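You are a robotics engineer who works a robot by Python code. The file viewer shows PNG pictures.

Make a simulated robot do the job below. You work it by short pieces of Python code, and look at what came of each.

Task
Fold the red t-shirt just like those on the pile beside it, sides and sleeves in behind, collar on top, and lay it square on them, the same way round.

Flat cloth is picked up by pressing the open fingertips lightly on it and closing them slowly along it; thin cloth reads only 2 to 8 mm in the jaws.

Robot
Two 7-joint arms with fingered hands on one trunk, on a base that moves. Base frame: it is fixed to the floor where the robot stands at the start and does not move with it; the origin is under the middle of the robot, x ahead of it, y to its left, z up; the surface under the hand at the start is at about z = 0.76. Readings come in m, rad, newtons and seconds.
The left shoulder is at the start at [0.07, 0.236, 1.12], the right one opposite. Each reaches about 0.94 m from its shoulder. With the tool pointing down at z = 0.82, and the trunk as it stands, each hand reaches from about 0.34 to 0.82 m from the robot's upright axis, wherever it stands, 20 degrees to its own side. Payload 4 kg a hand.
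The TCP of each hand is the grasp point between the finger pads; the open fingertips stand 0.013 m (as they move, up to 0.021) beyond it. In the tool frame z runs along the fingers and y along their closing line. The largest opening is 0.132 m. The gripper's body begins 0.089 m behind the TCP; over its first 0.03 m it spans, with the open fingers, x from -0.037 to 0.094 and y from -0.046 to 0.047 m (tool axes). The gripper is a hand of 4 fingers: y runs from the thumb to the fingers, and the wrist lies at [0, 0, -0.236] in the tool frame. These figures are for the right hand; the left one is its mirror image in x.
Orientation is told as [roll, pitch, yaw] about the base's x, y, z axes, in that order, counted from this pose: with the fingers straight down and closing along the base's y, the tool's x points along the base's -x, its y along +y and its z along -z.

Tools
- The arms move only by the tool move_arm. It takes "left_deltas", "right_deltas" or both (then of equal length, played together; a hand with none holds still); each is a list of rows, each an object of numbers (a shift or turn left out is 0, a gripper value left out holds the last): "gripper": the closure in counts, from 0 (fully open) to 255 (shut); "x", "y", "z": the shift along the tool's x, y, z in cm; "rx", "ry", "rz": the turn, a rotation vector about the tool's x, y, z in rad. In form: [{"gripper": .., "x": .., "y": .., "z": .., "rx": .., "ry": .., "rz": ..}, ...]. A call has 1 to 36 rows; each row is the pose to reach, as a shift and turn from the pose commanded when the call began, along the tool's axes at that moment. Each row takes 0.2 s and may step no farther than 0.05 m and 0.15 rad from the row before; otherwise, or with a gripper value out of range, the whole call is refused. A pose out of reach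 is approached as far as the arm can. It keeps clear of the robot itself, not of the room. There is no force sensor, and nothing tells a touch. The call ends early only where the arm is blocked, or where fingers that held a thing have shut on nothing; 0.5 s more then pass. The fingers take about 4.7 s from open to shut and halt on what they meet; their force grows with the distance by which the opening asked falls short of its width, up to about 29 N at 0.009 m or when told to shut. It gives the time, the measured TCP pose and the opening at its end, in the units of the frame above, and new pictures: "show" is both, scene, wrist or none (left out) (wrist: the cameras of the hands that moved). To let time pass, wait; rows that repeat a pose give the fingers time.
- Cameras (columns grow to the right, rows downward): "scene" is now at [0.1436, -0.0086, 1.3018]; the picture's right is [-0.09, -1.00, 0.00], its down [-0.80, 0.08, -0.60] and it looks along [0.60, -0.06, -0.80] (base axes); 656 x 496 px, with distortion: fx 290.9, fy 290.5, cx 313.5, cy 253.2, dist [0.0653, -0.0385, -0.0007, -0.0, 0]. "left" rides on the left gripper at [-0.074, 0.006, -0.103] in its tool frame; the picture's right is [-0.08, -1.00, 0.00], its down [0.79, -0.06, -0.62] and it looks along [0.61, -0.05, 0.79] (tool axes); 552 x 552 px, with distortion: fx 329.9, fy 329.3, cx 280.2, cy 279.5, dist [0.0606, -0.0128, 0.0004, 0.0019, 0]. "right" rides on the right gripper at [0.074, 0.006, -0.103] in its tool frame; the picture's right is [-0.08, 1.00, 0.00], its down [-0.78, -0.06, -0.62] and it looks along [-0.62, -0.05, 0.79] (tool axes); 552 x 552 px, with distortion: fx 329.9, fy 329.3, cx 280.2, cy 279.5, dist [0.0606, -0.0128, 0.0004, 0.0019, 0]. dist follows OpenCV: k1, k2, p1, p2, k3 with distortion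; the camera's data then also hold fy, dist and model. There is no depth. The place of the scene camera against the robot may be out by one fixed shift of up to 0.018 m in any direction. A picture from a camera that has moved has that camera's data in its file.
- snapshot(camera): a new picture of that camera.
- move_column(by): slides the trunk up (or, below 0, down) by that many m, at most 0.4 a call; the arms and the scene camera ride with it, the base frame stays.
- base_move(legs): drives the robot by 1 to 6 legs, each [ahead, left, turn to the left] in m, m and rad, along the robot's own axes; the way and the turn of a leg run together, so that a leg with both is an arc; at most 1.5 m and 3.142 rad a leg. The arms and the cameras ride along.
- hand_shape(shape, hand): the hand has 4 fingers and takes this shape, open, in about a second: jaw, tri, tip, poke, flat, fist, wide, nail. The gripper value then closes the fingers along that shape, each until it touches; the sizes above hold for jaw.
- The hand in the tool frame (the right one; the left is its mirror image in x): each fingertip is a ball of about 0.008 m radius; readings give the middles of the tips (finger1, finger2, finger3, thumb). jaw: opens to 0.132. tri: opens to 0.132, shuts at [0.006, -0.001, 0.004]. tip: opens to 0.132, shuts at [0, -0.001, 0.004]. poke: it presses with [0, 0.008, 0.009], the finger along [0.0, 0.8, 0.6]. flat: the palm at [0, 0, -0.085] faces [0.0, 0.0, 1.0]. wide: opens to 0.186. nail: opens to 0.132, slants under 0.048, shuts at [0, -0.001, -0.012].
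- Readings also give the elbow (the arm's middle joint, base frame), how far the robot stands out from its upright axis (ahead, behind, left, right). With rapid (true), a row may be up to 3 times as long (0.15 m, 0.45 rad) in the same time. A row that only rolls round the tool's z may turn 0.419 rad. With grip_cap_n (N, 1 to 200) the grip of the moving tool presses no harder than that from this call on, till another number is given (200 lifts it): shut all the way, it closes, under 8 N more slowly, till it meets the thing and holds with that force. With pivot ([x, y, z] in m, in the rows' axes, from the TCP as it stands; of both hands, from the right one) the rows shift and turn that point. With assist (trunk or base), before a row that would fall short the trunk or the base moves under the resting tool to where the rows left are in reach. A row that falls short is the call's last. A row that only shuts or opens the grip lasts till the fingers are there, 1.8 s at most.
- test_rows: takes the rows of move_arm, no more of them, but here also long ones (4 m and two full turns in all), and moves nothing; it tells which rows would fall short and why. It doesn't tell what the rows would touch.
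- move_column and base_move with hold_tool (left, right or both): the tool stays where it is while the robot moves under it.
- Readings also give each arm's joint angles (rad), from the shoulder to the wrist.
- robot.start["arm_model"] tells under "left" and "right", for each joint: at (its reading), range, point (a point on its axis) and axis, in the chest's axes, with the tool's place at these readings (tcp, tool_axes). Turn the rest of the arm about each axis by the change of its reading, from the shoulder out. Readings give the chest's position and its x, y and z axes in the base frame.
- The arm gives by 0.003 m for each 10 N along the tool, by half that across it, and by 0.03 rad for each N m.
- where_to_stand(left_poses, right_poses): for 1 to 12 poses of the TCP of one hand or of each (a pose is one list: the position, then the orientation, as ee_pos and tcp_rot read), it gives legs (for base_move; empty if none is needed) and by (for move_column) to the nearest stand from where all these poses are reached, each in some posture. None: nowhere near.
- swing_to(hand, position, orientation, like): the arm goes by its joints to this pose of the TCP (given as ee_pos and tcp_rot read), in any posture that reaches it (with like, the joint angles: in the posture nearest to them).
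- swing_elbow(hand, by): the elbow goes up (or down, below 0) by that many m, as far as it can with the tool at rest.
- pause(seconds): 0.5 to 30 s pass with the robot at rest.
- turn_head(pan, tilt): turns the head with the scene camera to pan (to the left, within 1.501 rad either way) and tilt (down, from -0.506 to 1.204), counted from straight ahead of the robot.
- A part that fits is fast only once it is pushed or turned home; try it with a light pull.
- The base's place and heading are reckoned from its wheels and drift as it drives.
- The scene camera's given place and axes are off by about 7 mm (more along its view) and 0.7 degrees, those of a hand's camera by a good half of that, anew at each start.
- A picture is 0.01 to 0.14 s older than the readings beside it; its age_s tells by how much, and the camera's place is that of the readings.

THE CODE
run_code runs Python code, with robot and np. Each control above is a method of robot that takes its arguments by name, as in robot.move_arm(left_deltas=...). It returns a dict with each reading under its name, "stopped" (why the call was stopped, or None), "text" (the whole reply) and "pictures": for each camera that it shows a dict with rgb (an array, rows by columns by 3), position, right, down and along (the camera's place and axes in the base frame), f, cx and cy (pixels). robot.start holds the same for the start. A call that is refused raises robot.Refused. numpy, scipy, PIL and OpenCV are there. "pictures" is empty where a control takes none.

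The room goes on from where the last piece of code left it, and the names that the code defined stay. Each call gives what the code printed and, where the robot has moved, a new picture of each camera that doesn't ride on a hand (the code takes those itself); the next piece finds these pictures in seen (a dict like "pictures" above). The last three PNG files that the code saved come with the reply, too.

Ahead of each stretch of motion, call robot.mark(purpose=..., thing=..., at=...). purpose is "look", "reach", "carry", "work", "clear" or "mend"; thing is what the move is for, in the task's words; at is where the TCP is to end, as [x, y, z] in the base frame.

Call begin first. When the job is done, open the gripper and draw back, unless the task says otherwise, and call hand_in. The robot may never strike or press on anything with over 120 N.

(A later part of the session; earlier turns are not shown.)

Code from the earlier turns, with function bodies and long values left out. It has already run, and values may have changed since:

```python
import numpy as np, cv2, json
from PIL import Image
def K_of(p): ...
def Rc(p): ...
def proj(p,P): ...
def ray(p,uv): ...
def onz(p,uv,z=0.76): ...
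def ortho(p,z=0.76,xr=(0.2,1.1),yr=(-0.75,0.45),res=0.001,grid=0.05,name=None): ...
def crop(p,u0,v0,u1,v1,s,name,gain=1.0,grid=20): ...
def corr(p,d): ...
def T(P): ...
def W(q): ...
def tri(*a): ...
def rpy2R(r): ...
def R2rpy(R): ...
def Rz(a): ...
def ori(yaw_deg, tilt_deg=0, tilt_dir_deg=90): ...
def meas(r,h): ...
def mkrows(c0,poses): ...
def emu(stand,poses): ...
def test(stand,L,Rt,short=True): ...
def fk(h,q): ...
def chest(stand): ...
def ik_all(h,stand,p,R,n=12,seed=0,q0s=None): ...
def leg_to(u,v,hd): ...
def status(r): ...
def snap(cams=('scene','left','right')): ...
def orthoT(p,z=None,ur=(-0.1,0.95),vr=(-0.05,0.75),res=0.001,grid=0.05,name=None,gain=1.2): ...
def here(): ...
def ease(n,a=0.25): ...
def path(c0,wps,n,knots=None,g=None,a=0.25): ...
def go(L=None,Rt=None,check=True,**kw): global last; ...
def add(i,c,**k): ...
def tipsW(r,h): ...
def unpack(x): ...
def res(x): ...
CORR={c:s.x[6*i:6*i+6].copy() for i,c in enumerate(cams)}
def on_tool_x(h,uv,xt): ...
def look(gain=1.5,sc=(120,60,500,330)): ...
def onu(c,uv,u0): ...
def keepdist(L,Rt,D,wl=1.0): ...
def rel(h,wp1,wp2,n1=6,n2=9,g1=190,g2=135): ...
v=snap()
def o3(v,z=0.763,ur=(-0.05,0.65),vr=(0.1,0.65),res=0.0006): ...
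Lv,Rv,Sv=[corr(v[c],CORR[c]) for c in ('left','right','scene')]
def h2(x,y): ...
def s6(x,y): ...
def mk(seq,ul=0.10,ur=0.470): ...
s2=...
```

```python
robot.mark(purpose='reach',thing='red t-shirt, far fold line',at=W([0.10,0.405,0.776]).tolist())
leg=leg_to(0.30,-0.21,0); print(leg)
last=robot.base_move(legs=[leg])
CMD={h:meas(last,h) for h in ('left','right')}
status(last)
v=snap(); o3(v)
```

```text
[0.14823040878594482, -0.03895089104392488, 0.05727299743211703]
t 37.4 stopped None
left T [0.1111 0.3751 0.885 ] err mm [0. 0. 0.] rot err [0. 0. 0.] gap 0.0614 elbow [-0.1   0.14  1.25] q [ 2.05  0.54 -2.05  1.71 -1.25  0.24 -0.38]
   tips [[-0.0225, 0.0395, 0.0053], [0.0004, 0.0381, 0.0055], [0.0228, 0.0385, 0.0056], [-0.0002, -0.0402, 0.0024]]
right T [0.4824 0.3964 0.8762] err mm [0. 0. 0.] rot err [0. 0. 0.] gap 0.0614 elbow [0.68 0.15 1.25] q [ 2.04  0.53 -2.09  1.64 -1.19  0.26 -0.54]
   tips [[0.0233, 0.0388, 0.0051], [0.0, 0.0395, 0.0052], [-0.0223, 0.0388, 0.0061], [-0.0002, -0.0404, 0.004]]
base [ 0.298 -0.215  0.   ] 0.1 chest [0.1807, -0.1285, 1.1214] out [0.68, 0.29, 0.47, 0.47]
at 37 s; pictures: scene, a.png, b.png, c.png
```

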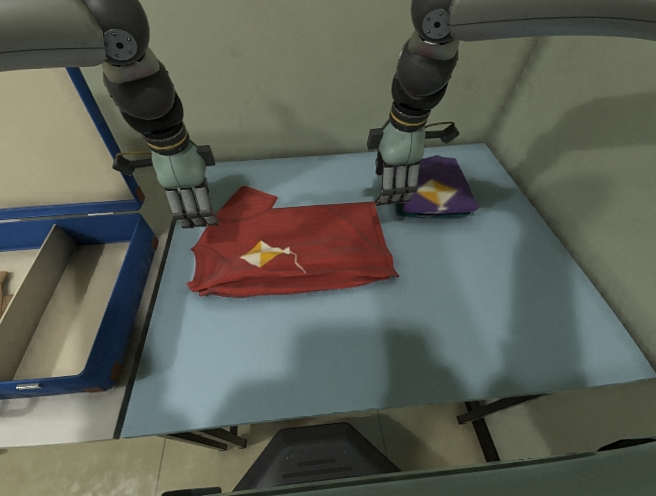

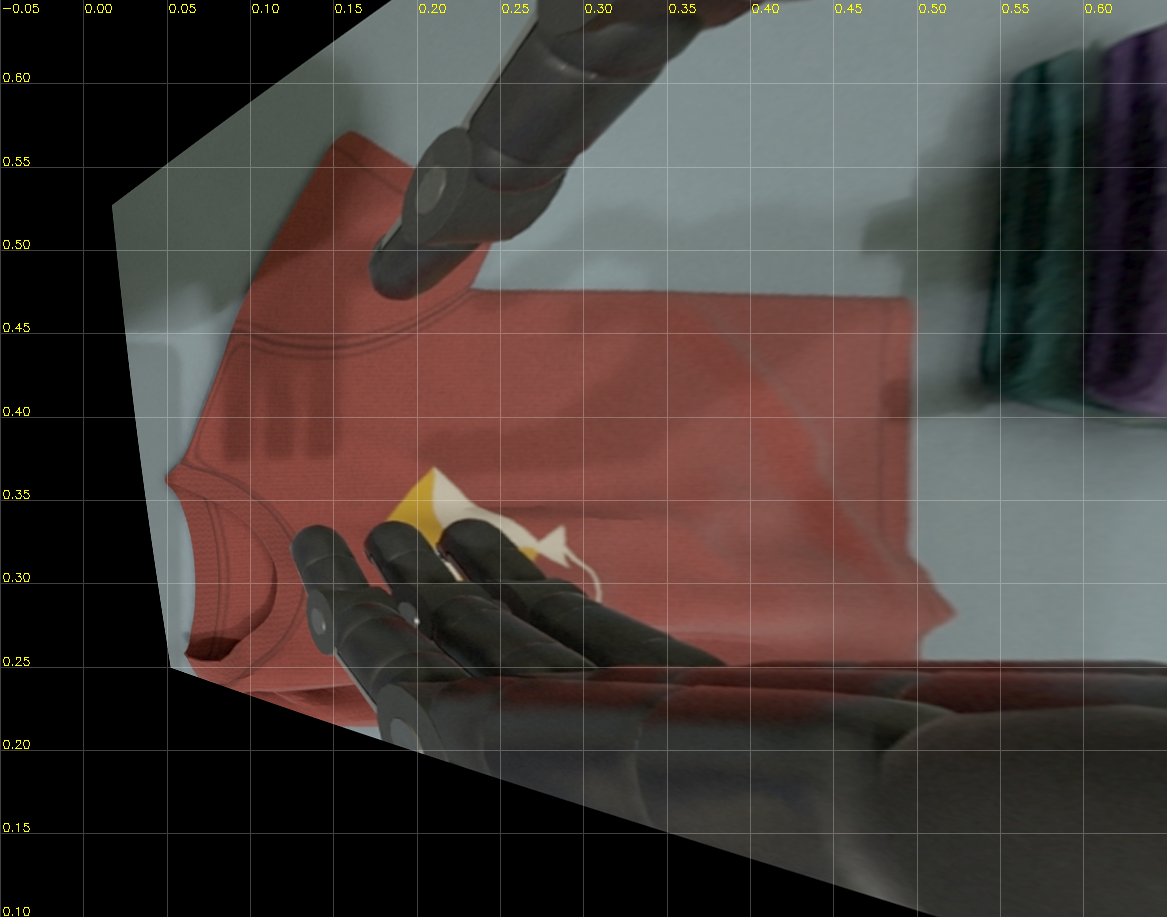

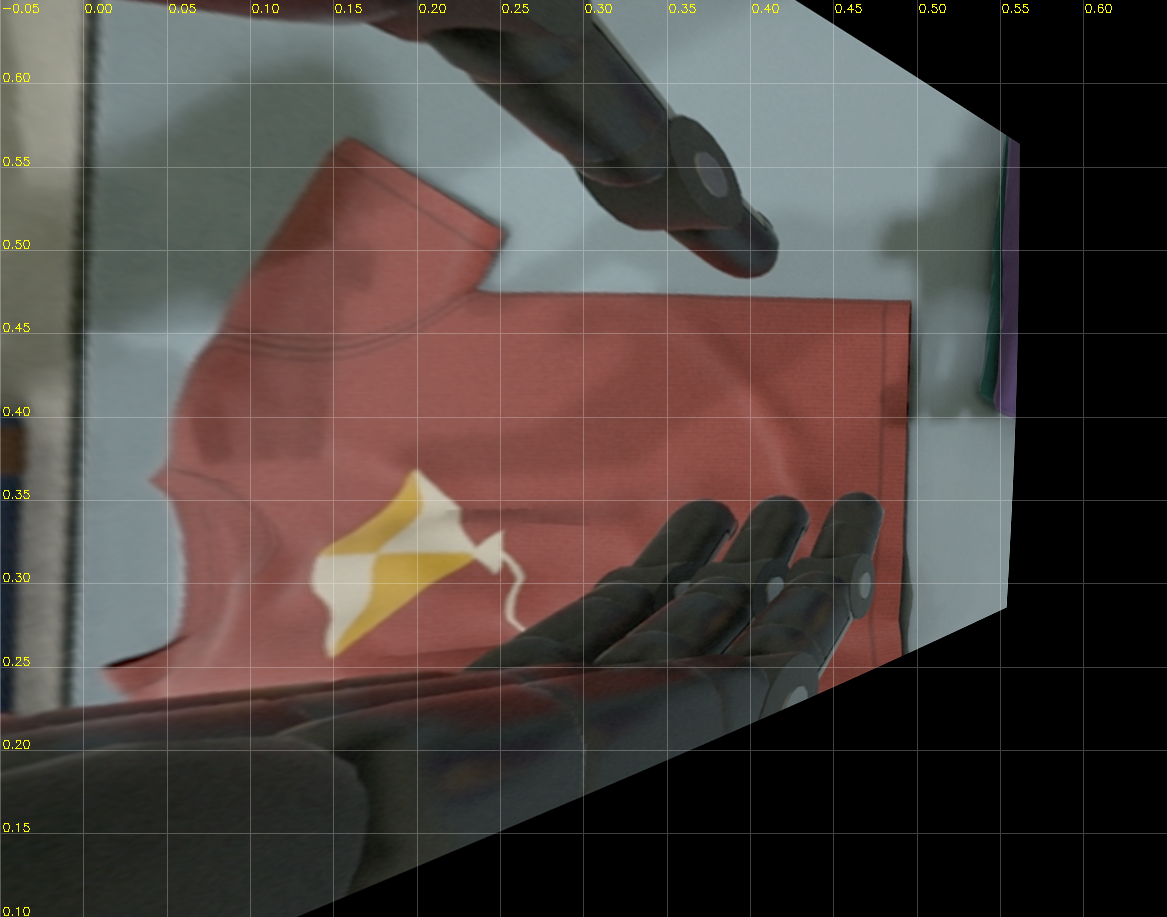

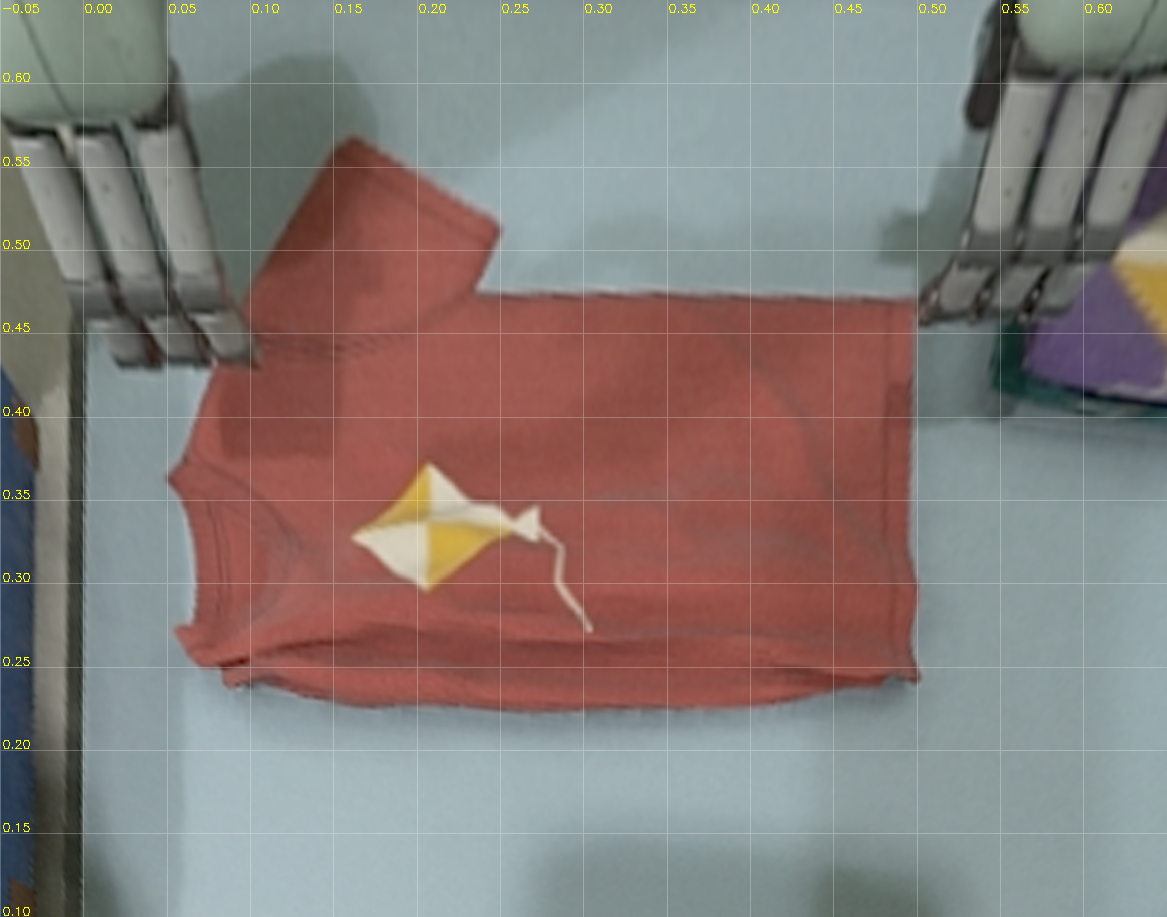

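```python
UL,UR=0.102,0.468; VL,VR=0.4005,0.3965; ZL,ZR=0.7748,0.7652
n=10
L=path(CMD['left'],[(W([UL,VL,0.80]),ori(90,-1.0)),(W([UL,VL,ZL]),ori(90,-1.0))],n,knots=[0,0.72,1],a=0.35)
Rt=path(CMD['right'],[(W([UR,VR,0.791]),ori(90,-1.0)),(W([UR,VR,ZR]),ori(90,-1.0))],n,knots=[0,0.72,1],a=0.35)
go(L,Rt)
give={h:meas(last,h)[0][2]-CMD[h][0][2] for h in CMD}; print(give)
def sweep(g0,g1,n,start,R,dirv,hold=2):
    # the three fingers stay where they stand; the hand moves toward them as the thumb closes
    out=[]
    for g in list(np.linspace(g0,g1,n+1)[1:])+[g1]*hold:
        s=(g-g0)/255*0.132/2
        out.append((W(np.array(start)+s*np.array(dirv)),R,g))
    return out
if min(give.values())>0.002 and max(give.values())<0.007:
    robot.mark(purpose='work',thing='red t-shirt, pinch the far fold line',at=W([UL,VL-0.03,0.778]).tolist())
    go(sweep(135,252,13,[UL,VL,ZL],ori(90,-1),[0,-1,0]),sweep(135,252,13,[UR,VR,ZR],ori(90,-1),[0,-1,0]))
v=look(sc=(140,120,500,340))
```

```text
t 39.8 stopped None
left T [0.1021 0.401  0.7787] err mm [0.1 0.5 3.9] rot err [ 0.006 -0.008 -0.001] gap 0.0614 elbow [-0.06  0.18  1.19] q [ 1.82  0.41 -2.13  1.38 -1.17  0.32 -0.61]
   tips [[-0.0225, 0.0395, 0.0053], [0.0002, 0.0385, 0.0042], [0.0228, 0.0385, 0.0056], [-0.0002, -0.0402, 0.0024]]
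right T [0.4677 0.3971 0.7694] err mm [-0.3  0.6  4.2] rot err [-0.001 -0.003  0.003] gap 0.0618 elbow [0.63 0.19 1.18] q [ 1.81  0.38 -2.14  1.38 -1.15  0.32 -0.57]
   tips [[0.0233, 0.0388, 0.0051], [0.0, 0.0395, 0.0052], [-0.0223, 0.0388, 0.0061], [-0.0002, -0.0404, 0.004]]
base [ 0.298 -0.216  0.   ] 0.1 chest [0.1792, -0.1288, 1.1218] out [0.69, 0.29, 0.43, 0.43]
{'left': np.float64(0.0038999999999999035), 'right': np.float64(0.0041999999999999815)}
t 43.3 stopped None
left T [0.1025 0.3718 0.7774] err mm [0.5 1.6 2.6] rot err [ 0.005 -0.002 -0.001] gap 0.0083 elbow [-0.08  0.17  1.2 ] q [ 1.85  0.47 -2.13  1.52 -1.16  0.27 -0.54]
   tips [[-0.023, 0.0045, 0.0016], [0.0, 0.0143, 0.0051], [0.0233, 0.0049, 0.0031], [0.0001, -0.0046, -0.0018]]
right T [0.467  0.3672 0.7683] err mm [-1.   1.   3.1] rot err [0.002 0.002 0.001] gap 0.0074 elbow [0.65 0.18 1.19] q [ 1.83  0.44 -2.13  1.53 -1.14  0.27 -0.49]
   tips [[0.023, 0.0003, -0.0001], [0.0008, 0.0143, 0.0046], [-0.0224, 0.003, 0.0009], [0.0001, -0.0046, -0.0006]]
base [ 0.298 -0.215  0.   ] 0.1 chest [0.1801, -0.1287, 1.1223] out [0.64, 0.29, 0.45, 0.44]
at 43 s; pictures: scene, a.png, b.png, c.png
```

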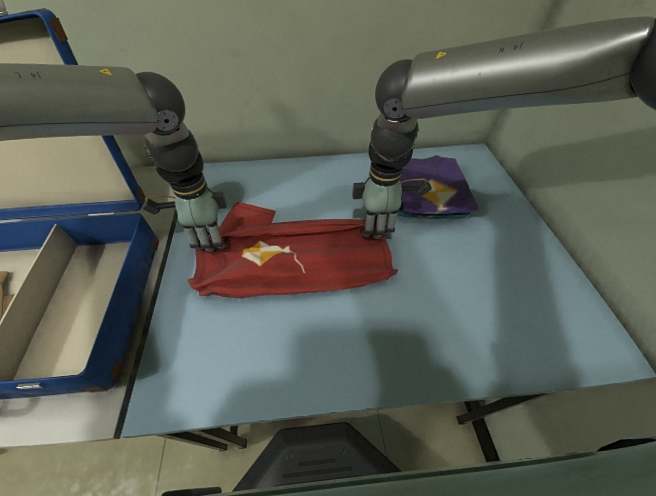

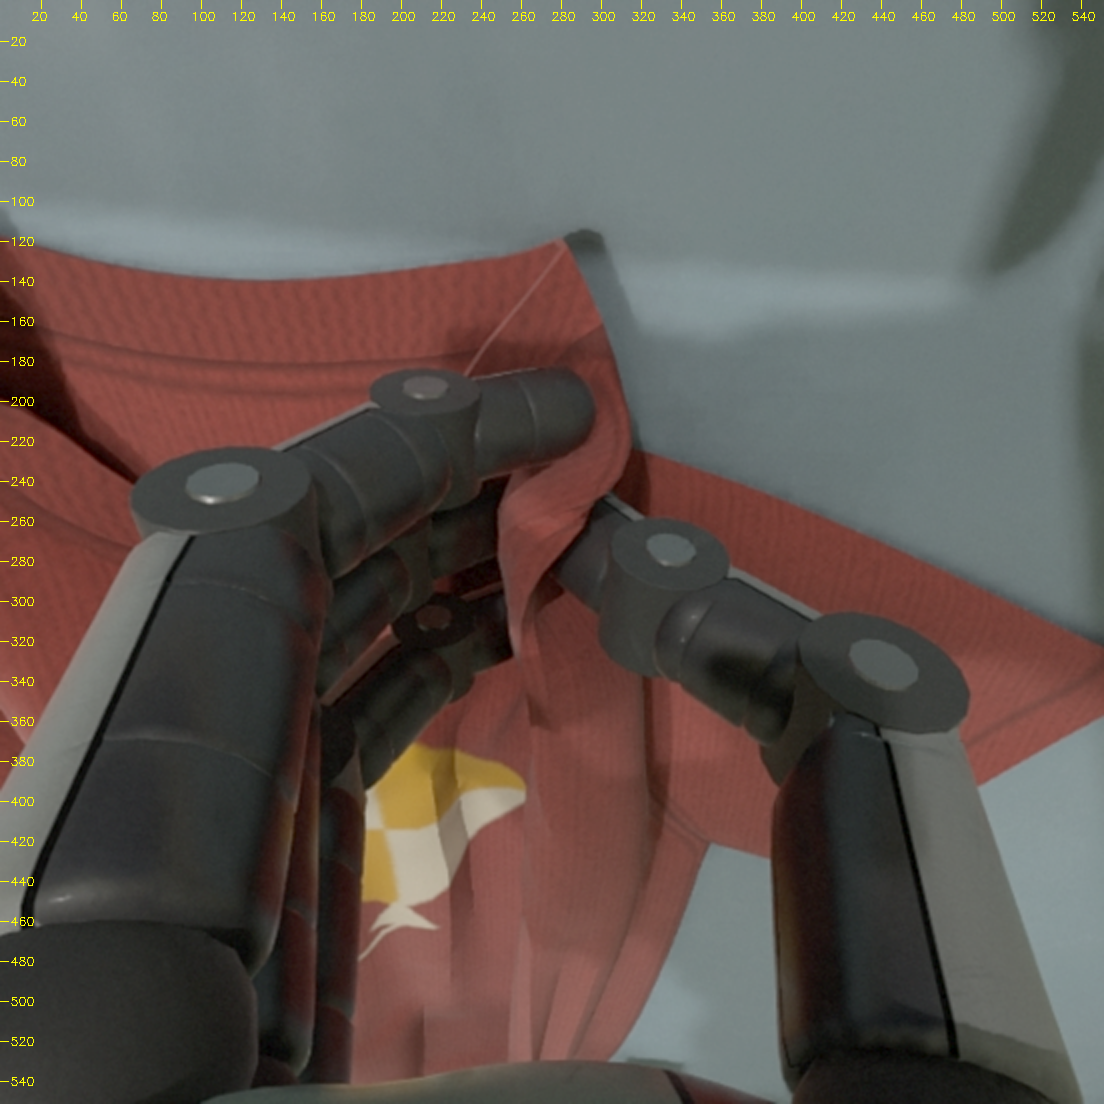

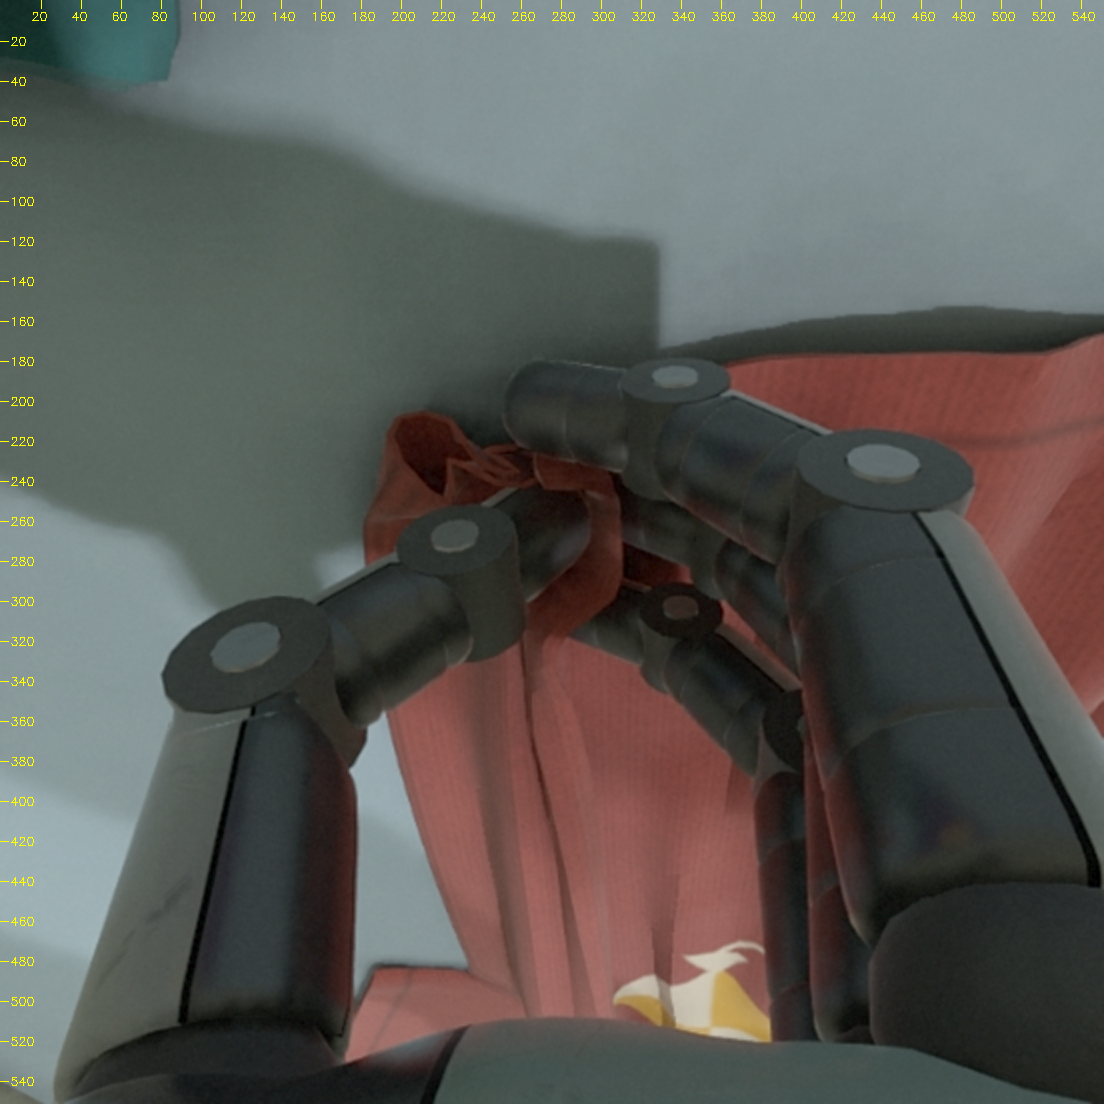

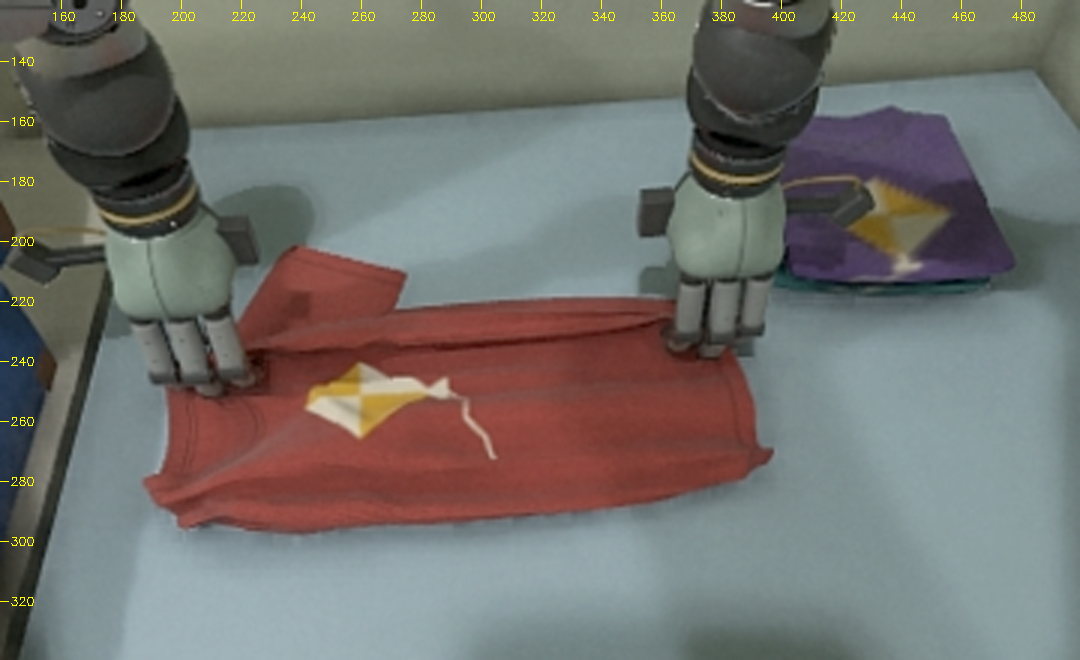

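```python
robot.mark(purpose='work',thing='red t-shirt, fold the far side and sleeve in behind',at=W([0.13,0.32,1.12]).tolist())
n=9
L=path(CMD['left'],[(W([0.102,0.366,0.795]),ori(90,-1)),(W([0.104,0.315,0.875]),ori(90,-3))],n,a=0.35)
Rt=path(CMD['right'],[(W([0.469,0.362,0.786]),ori(90,-1)),(W([0.473,0.313,0.866]),ori(90,-3))],n,a=0.35)
go(L,Rt)
v=look(sc=(140,120,500,340))
```

```text
t 45.6 stopped None
left T [0.1041 0.3149 0.875 ] err mm [ 0.1 -0.1  0. ] rot err [ 0.004 -0.    -0.004] gap 0.0022 elbow [-0.1   0.13  1.26] q [ 2.09  0.55 -2.11  1.78 -1.26  0.42 -0.42]
   tips [[-0.0229, -0.0014, -0.0001], [-0.0001, 0.0142, 0.0065], [0.0227, 0.0033, 0.0018], [0.0, -0.0023, -0.0015]]
right T [0.4728 0.3133 0.8664] err mm [-0.2  0.3  0.4] rot err [ 0.004 -0.002  0.003] gap 0.0006 elbow [0.69 0.14 1.26] q [ 2.08  0.54 -2.11  1.79 -1.23  0.4  -0.38]
   tips [[0.0222, -0.005, -0.0008], [-0.0003, 0.0153, 0.0072], [-0.0227, 0.002, 0.0019], [-0.0004, -0.0013, -0.0012]]
base [ 0.298 -0.215  0.   ] 0.1 chest [0.1806, -0.1284, 1.1209] out [0.59, 0.29, 0.48, 0.47]
at 46 s; pictures: scene, a.png, b.png, c.png
```

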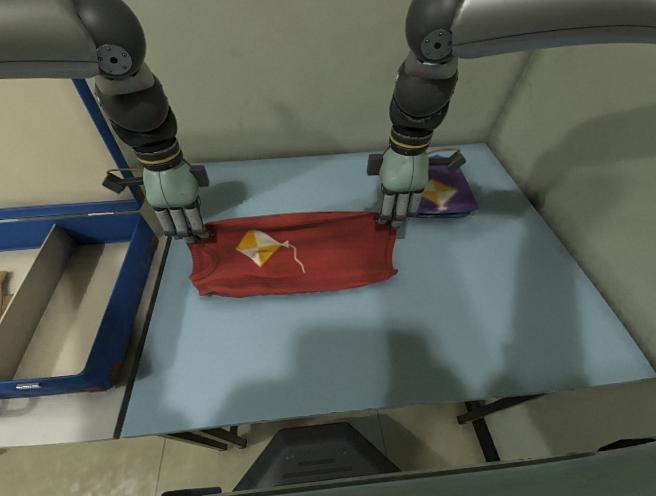

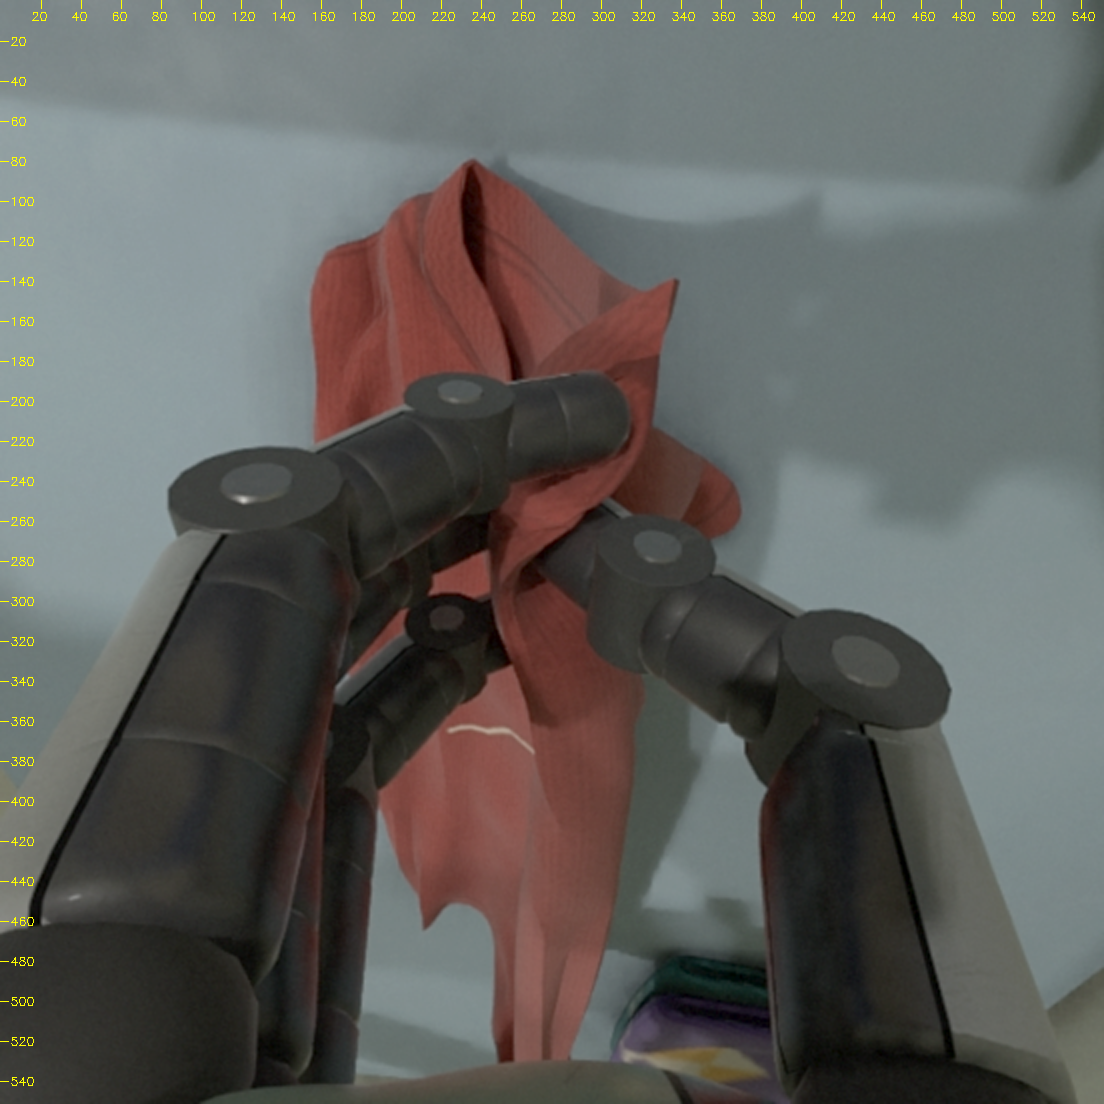

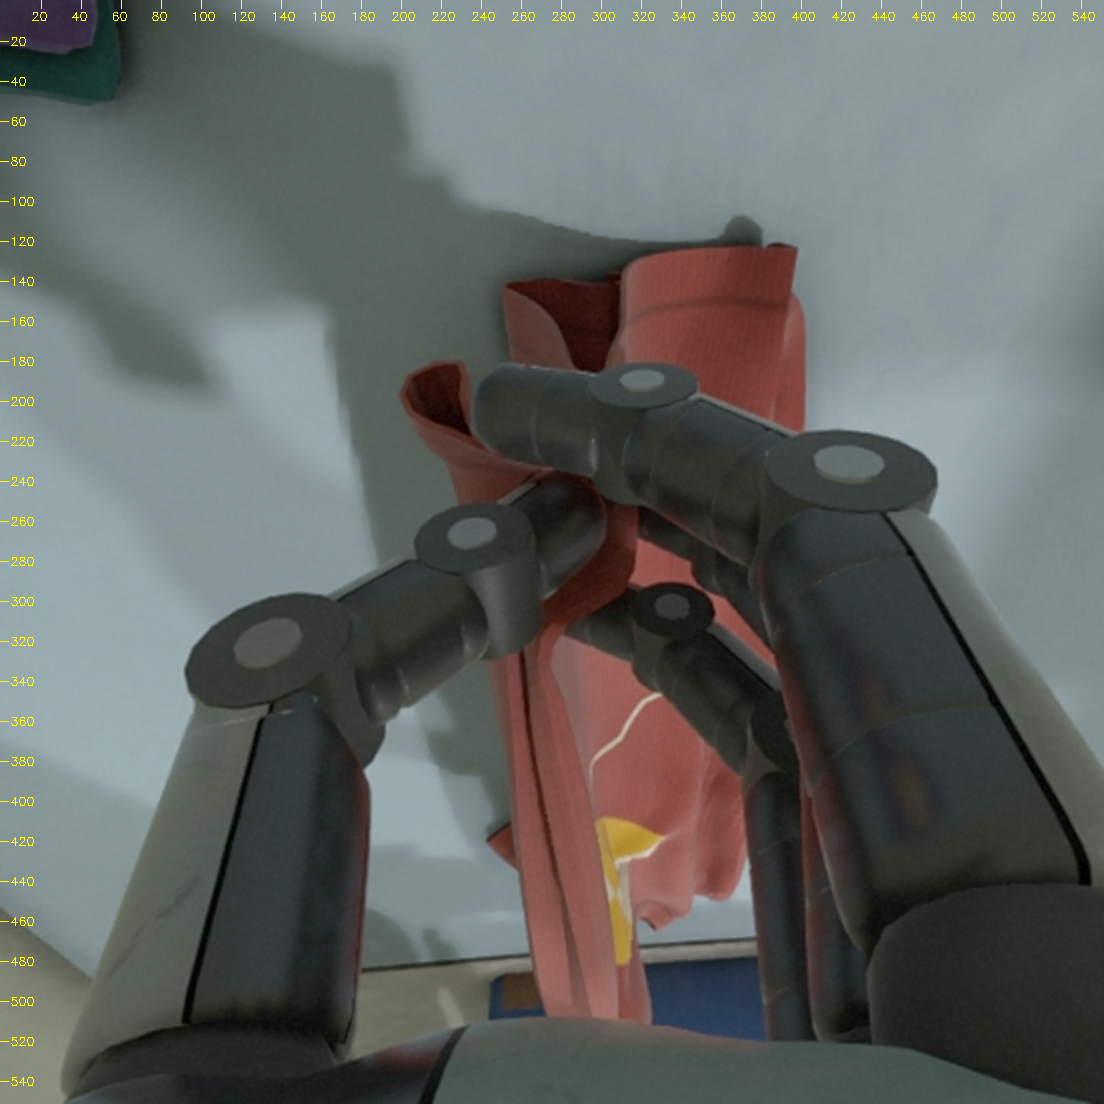

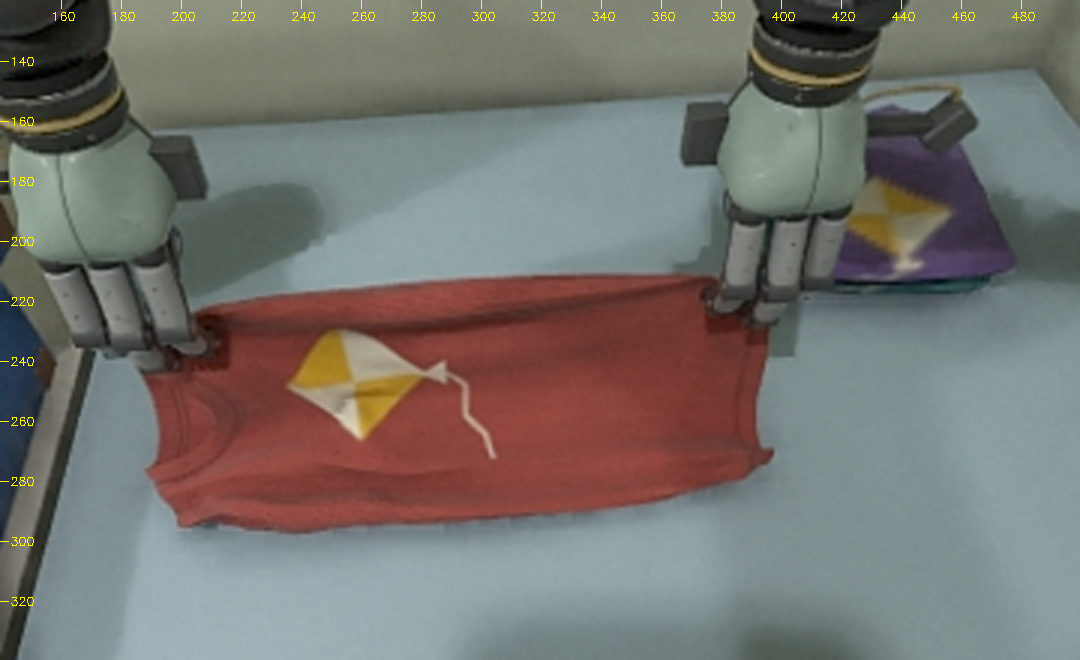

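```python
n=20
L=path(CMD['left'],[(W([0.110,0.262,0.945]),ori(90,-3)),(W([0.122,0.28,1.04]),ori(90,0)),(W([0.130,0.315,1.135]),ori(90,3))],n,a=0.25)
Rt=path(CMD['right'],[(W([0.479,0.262,0.937]),ori(90,-3)),(W([0.491,0.28,1.033]),ori(90,0)),(W([0.499,0.315,1.128]),ori(90,3))],n,a=0.25)
go(L,Rt)
v=look(sc=(90,20,520,340))
```

```text
t 50.3 stopped None
left T [0.1306 0.3147 1.1345] err mm [ 0.6 -0.3 -0.5] rot err [-0.003 -0.     0.001] gap 0.0013 elbow [-0.02  0.03  1.41] q [ 2.66  0.31 -2.29  1.56 -1.34  0.97 -0.58]
   tips [[-0.0229, -0.0014, -0.0001], [-0.0001, 0.0142, 0.0065], [0.0234, 0.0026, 0.0026], [-0.0005, -0.002, 0.0]]
right T [0.4986 0.3153 1.1273] err mm [-0.4  0.3 -0.7] rot err [-0.001  0.003 -0.001] gap 0.0006 elbow [0.64 0.03 1.41] q [ 2.68  0.38 -2.35  1.59 -1.35  0.94 -0.64]
   tips [[0.0222, -0.005, -0.0008], [-0.0003, 0.0153, 0.0072], [-0.0227, 0.002, 0.0019], [-0.0004, -0.0013, -0.0012]]
base [ 0.298 -0.215  0.   ] 0.1 chest [0.18, -0.1286, 1.1217] out [0.58, 0.29, 0.4, 0.43]
at 51 s; pictures: scene, a.png, b.png, c.png
```

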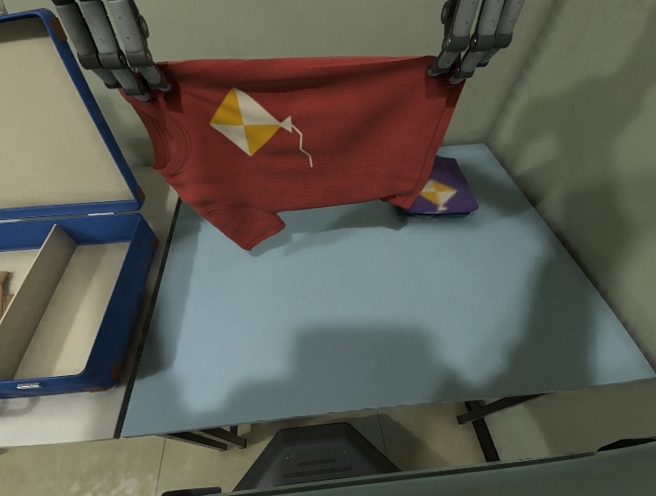

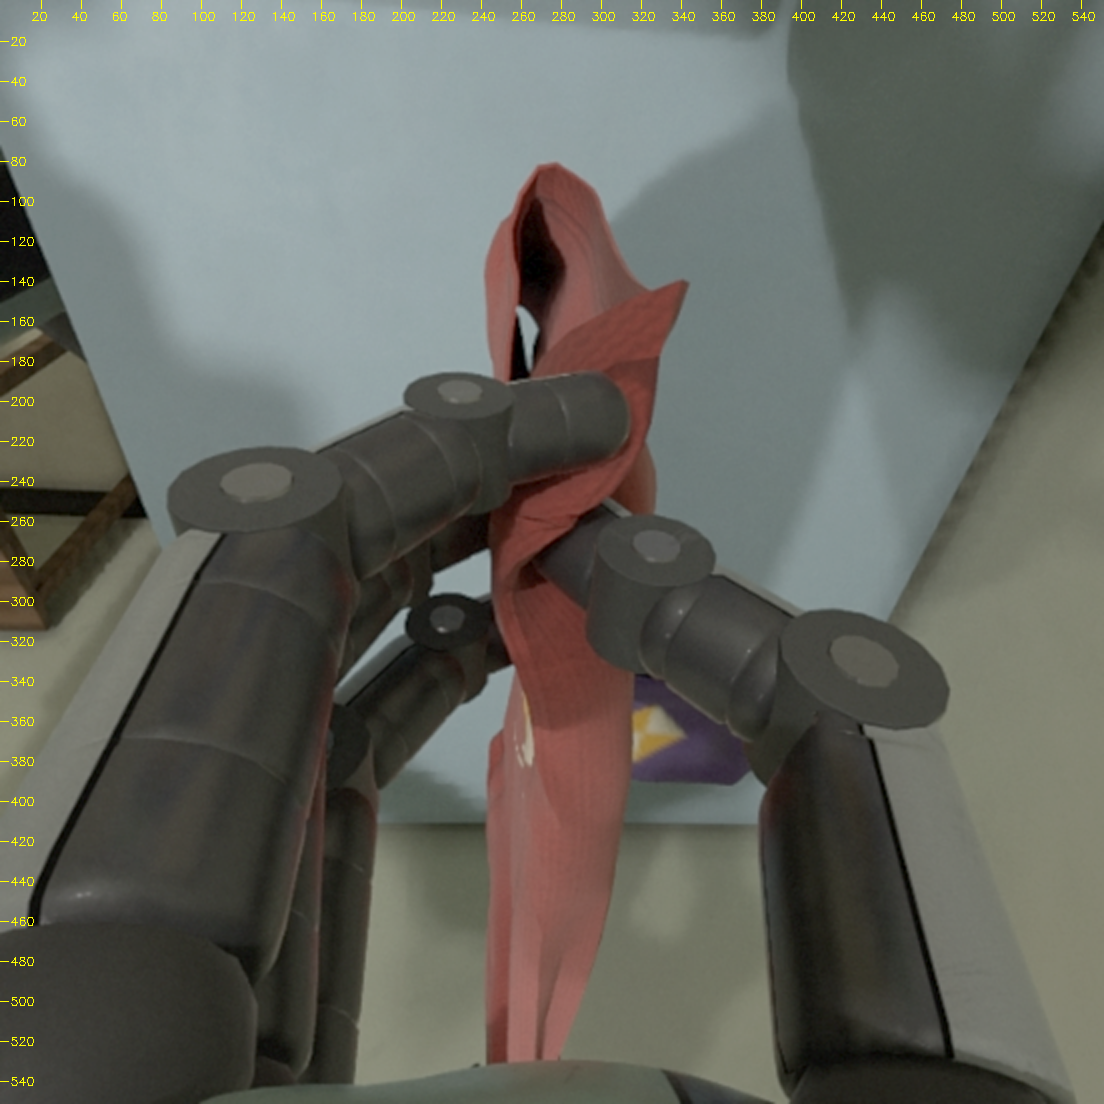

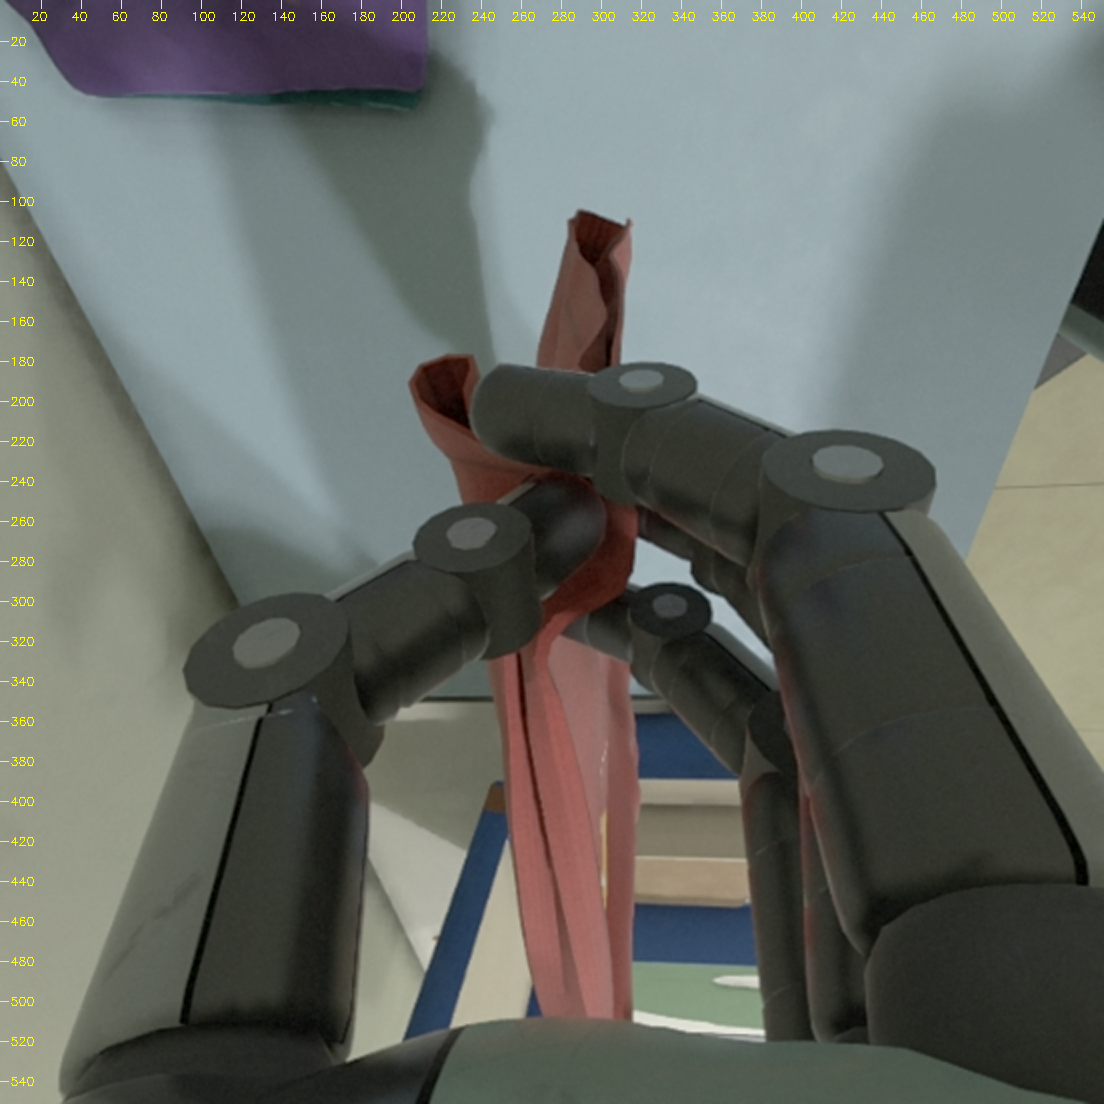

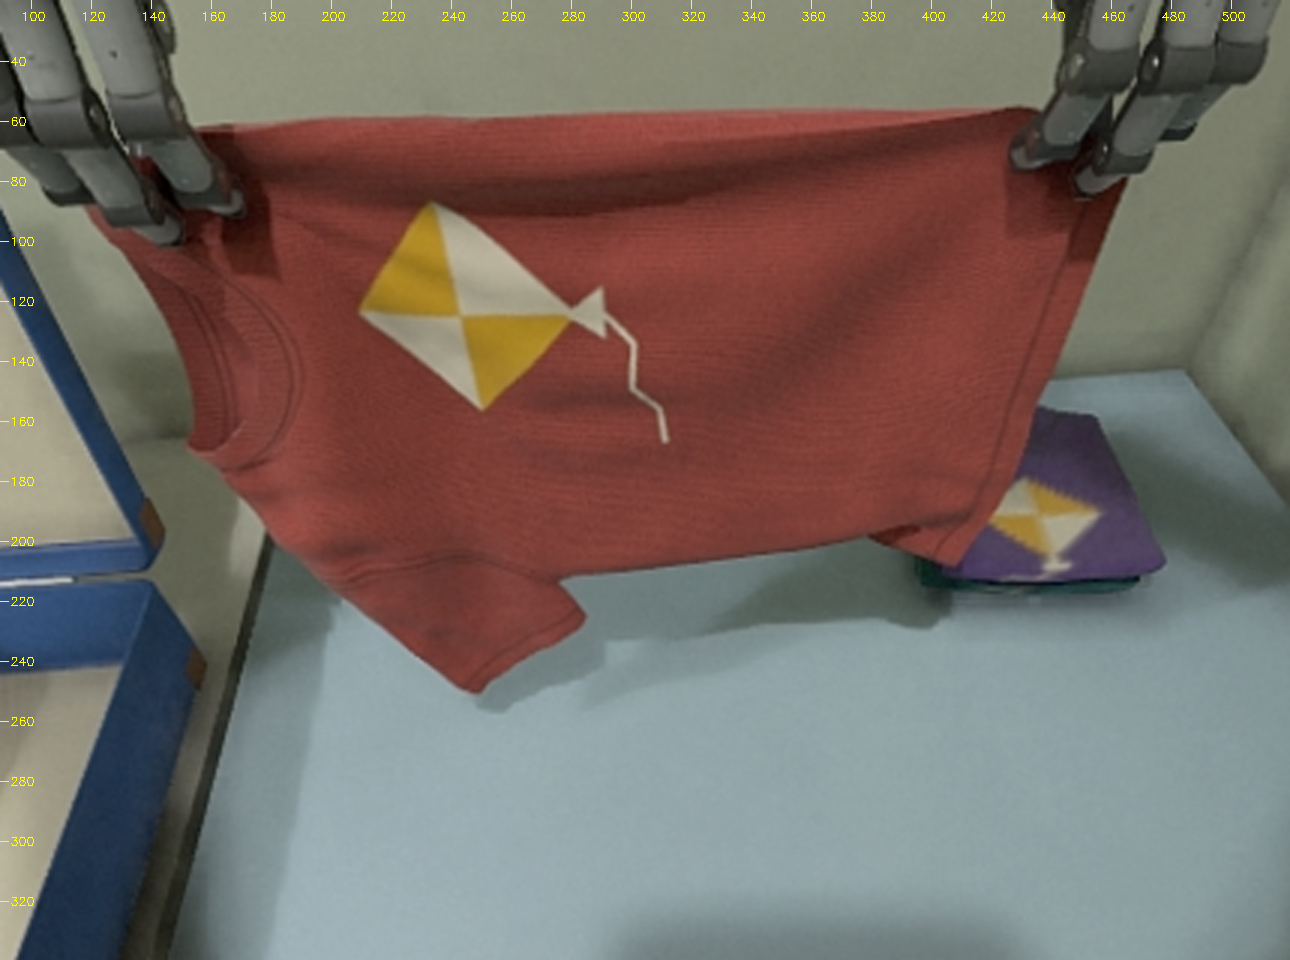

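```python
def orthoV(p,v0,ur=(0,0.65),zr=(0.74,1.18),res=0.0006,grid=0.05,name='a.png',gain=1.4):
    us=np.arange(ur[0],ur[1],res); zs=np.arange(zr[1],zr[0],-res)
    Z,U=np.meshgrid(zs,us,indexing='ij')
    uv=proj(p,W(np.c_[U.ravel(),np.full(U.size,v0),Z.ravel()])).astype(np.float32)
    im=cv2.remap(p['rgb'],uv[:,0].reshape(U.shape),uv[:,1].reshape(U.shape),cv2.INTER_CUBIC)
    im=np.clip(255*(im/255.)**(1/gain),0,255).astype(np.uint8); ov=im.copy()
    gv=np.arange(np.ceil(zr[0]/grid)*grid,zr[1],grid); gu=np.arange(np.ceil(ur[0]/grid)*grid,ur[1],grid)
    for x in gv: r=int(round((zr[1]-x)/res)); cv2.line(ov,(0,r),(im.shape[1],r),(255,255,255),1)
    for y in gu: c=int(round((y-ur[0])/res)); cv2.line(ov,(c,0),(c,im.shape[0]),(255,255,255),1)
    im=cv2.addWeighted(ov,0.25,im,0.75,0)
    for x in gv: r=int(round((zr[1]-x)/res)); cv2.putText(im,f'{x:.2f}',(2,r-2),0,0.4,(255,255,0),1)
    for y in gu: c=int(round((y-ur[0])/res)); cv2.putText(im,f'{y:.2f}',(c+1,12),0,0.4,(255,255,0),1)
    Image.fromarray(im).save(name)
Lv,Rv,Sv=[corr(v[c],CORR[c]) for c in ('left','right','scene')]
orthoV(Sv,0.305)
crop(v['scene'],350,160,440,230,12,'b.png',1.8)
crop(v['right'],190,90,340,250,7,'c.png',2.0)
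X,e=tri((Sv,(408.5,208.5)),(Rv,(315,110))); print('hem corner',T(X),e)
X,e=tri((Sv,(152.3,168.5)),(Lv,(275,81))); print('collar',T(X),e)
```

```text
hem corner [0.5023 0.2955 0.9095] [np.float64(0.9), np.float64(2.1)]
collar [0.089  0.3136 1.0183] [np.float64(0.6), np.float64(1.9)]
at 51 s; pictures: a.png, b.png, c.png
```

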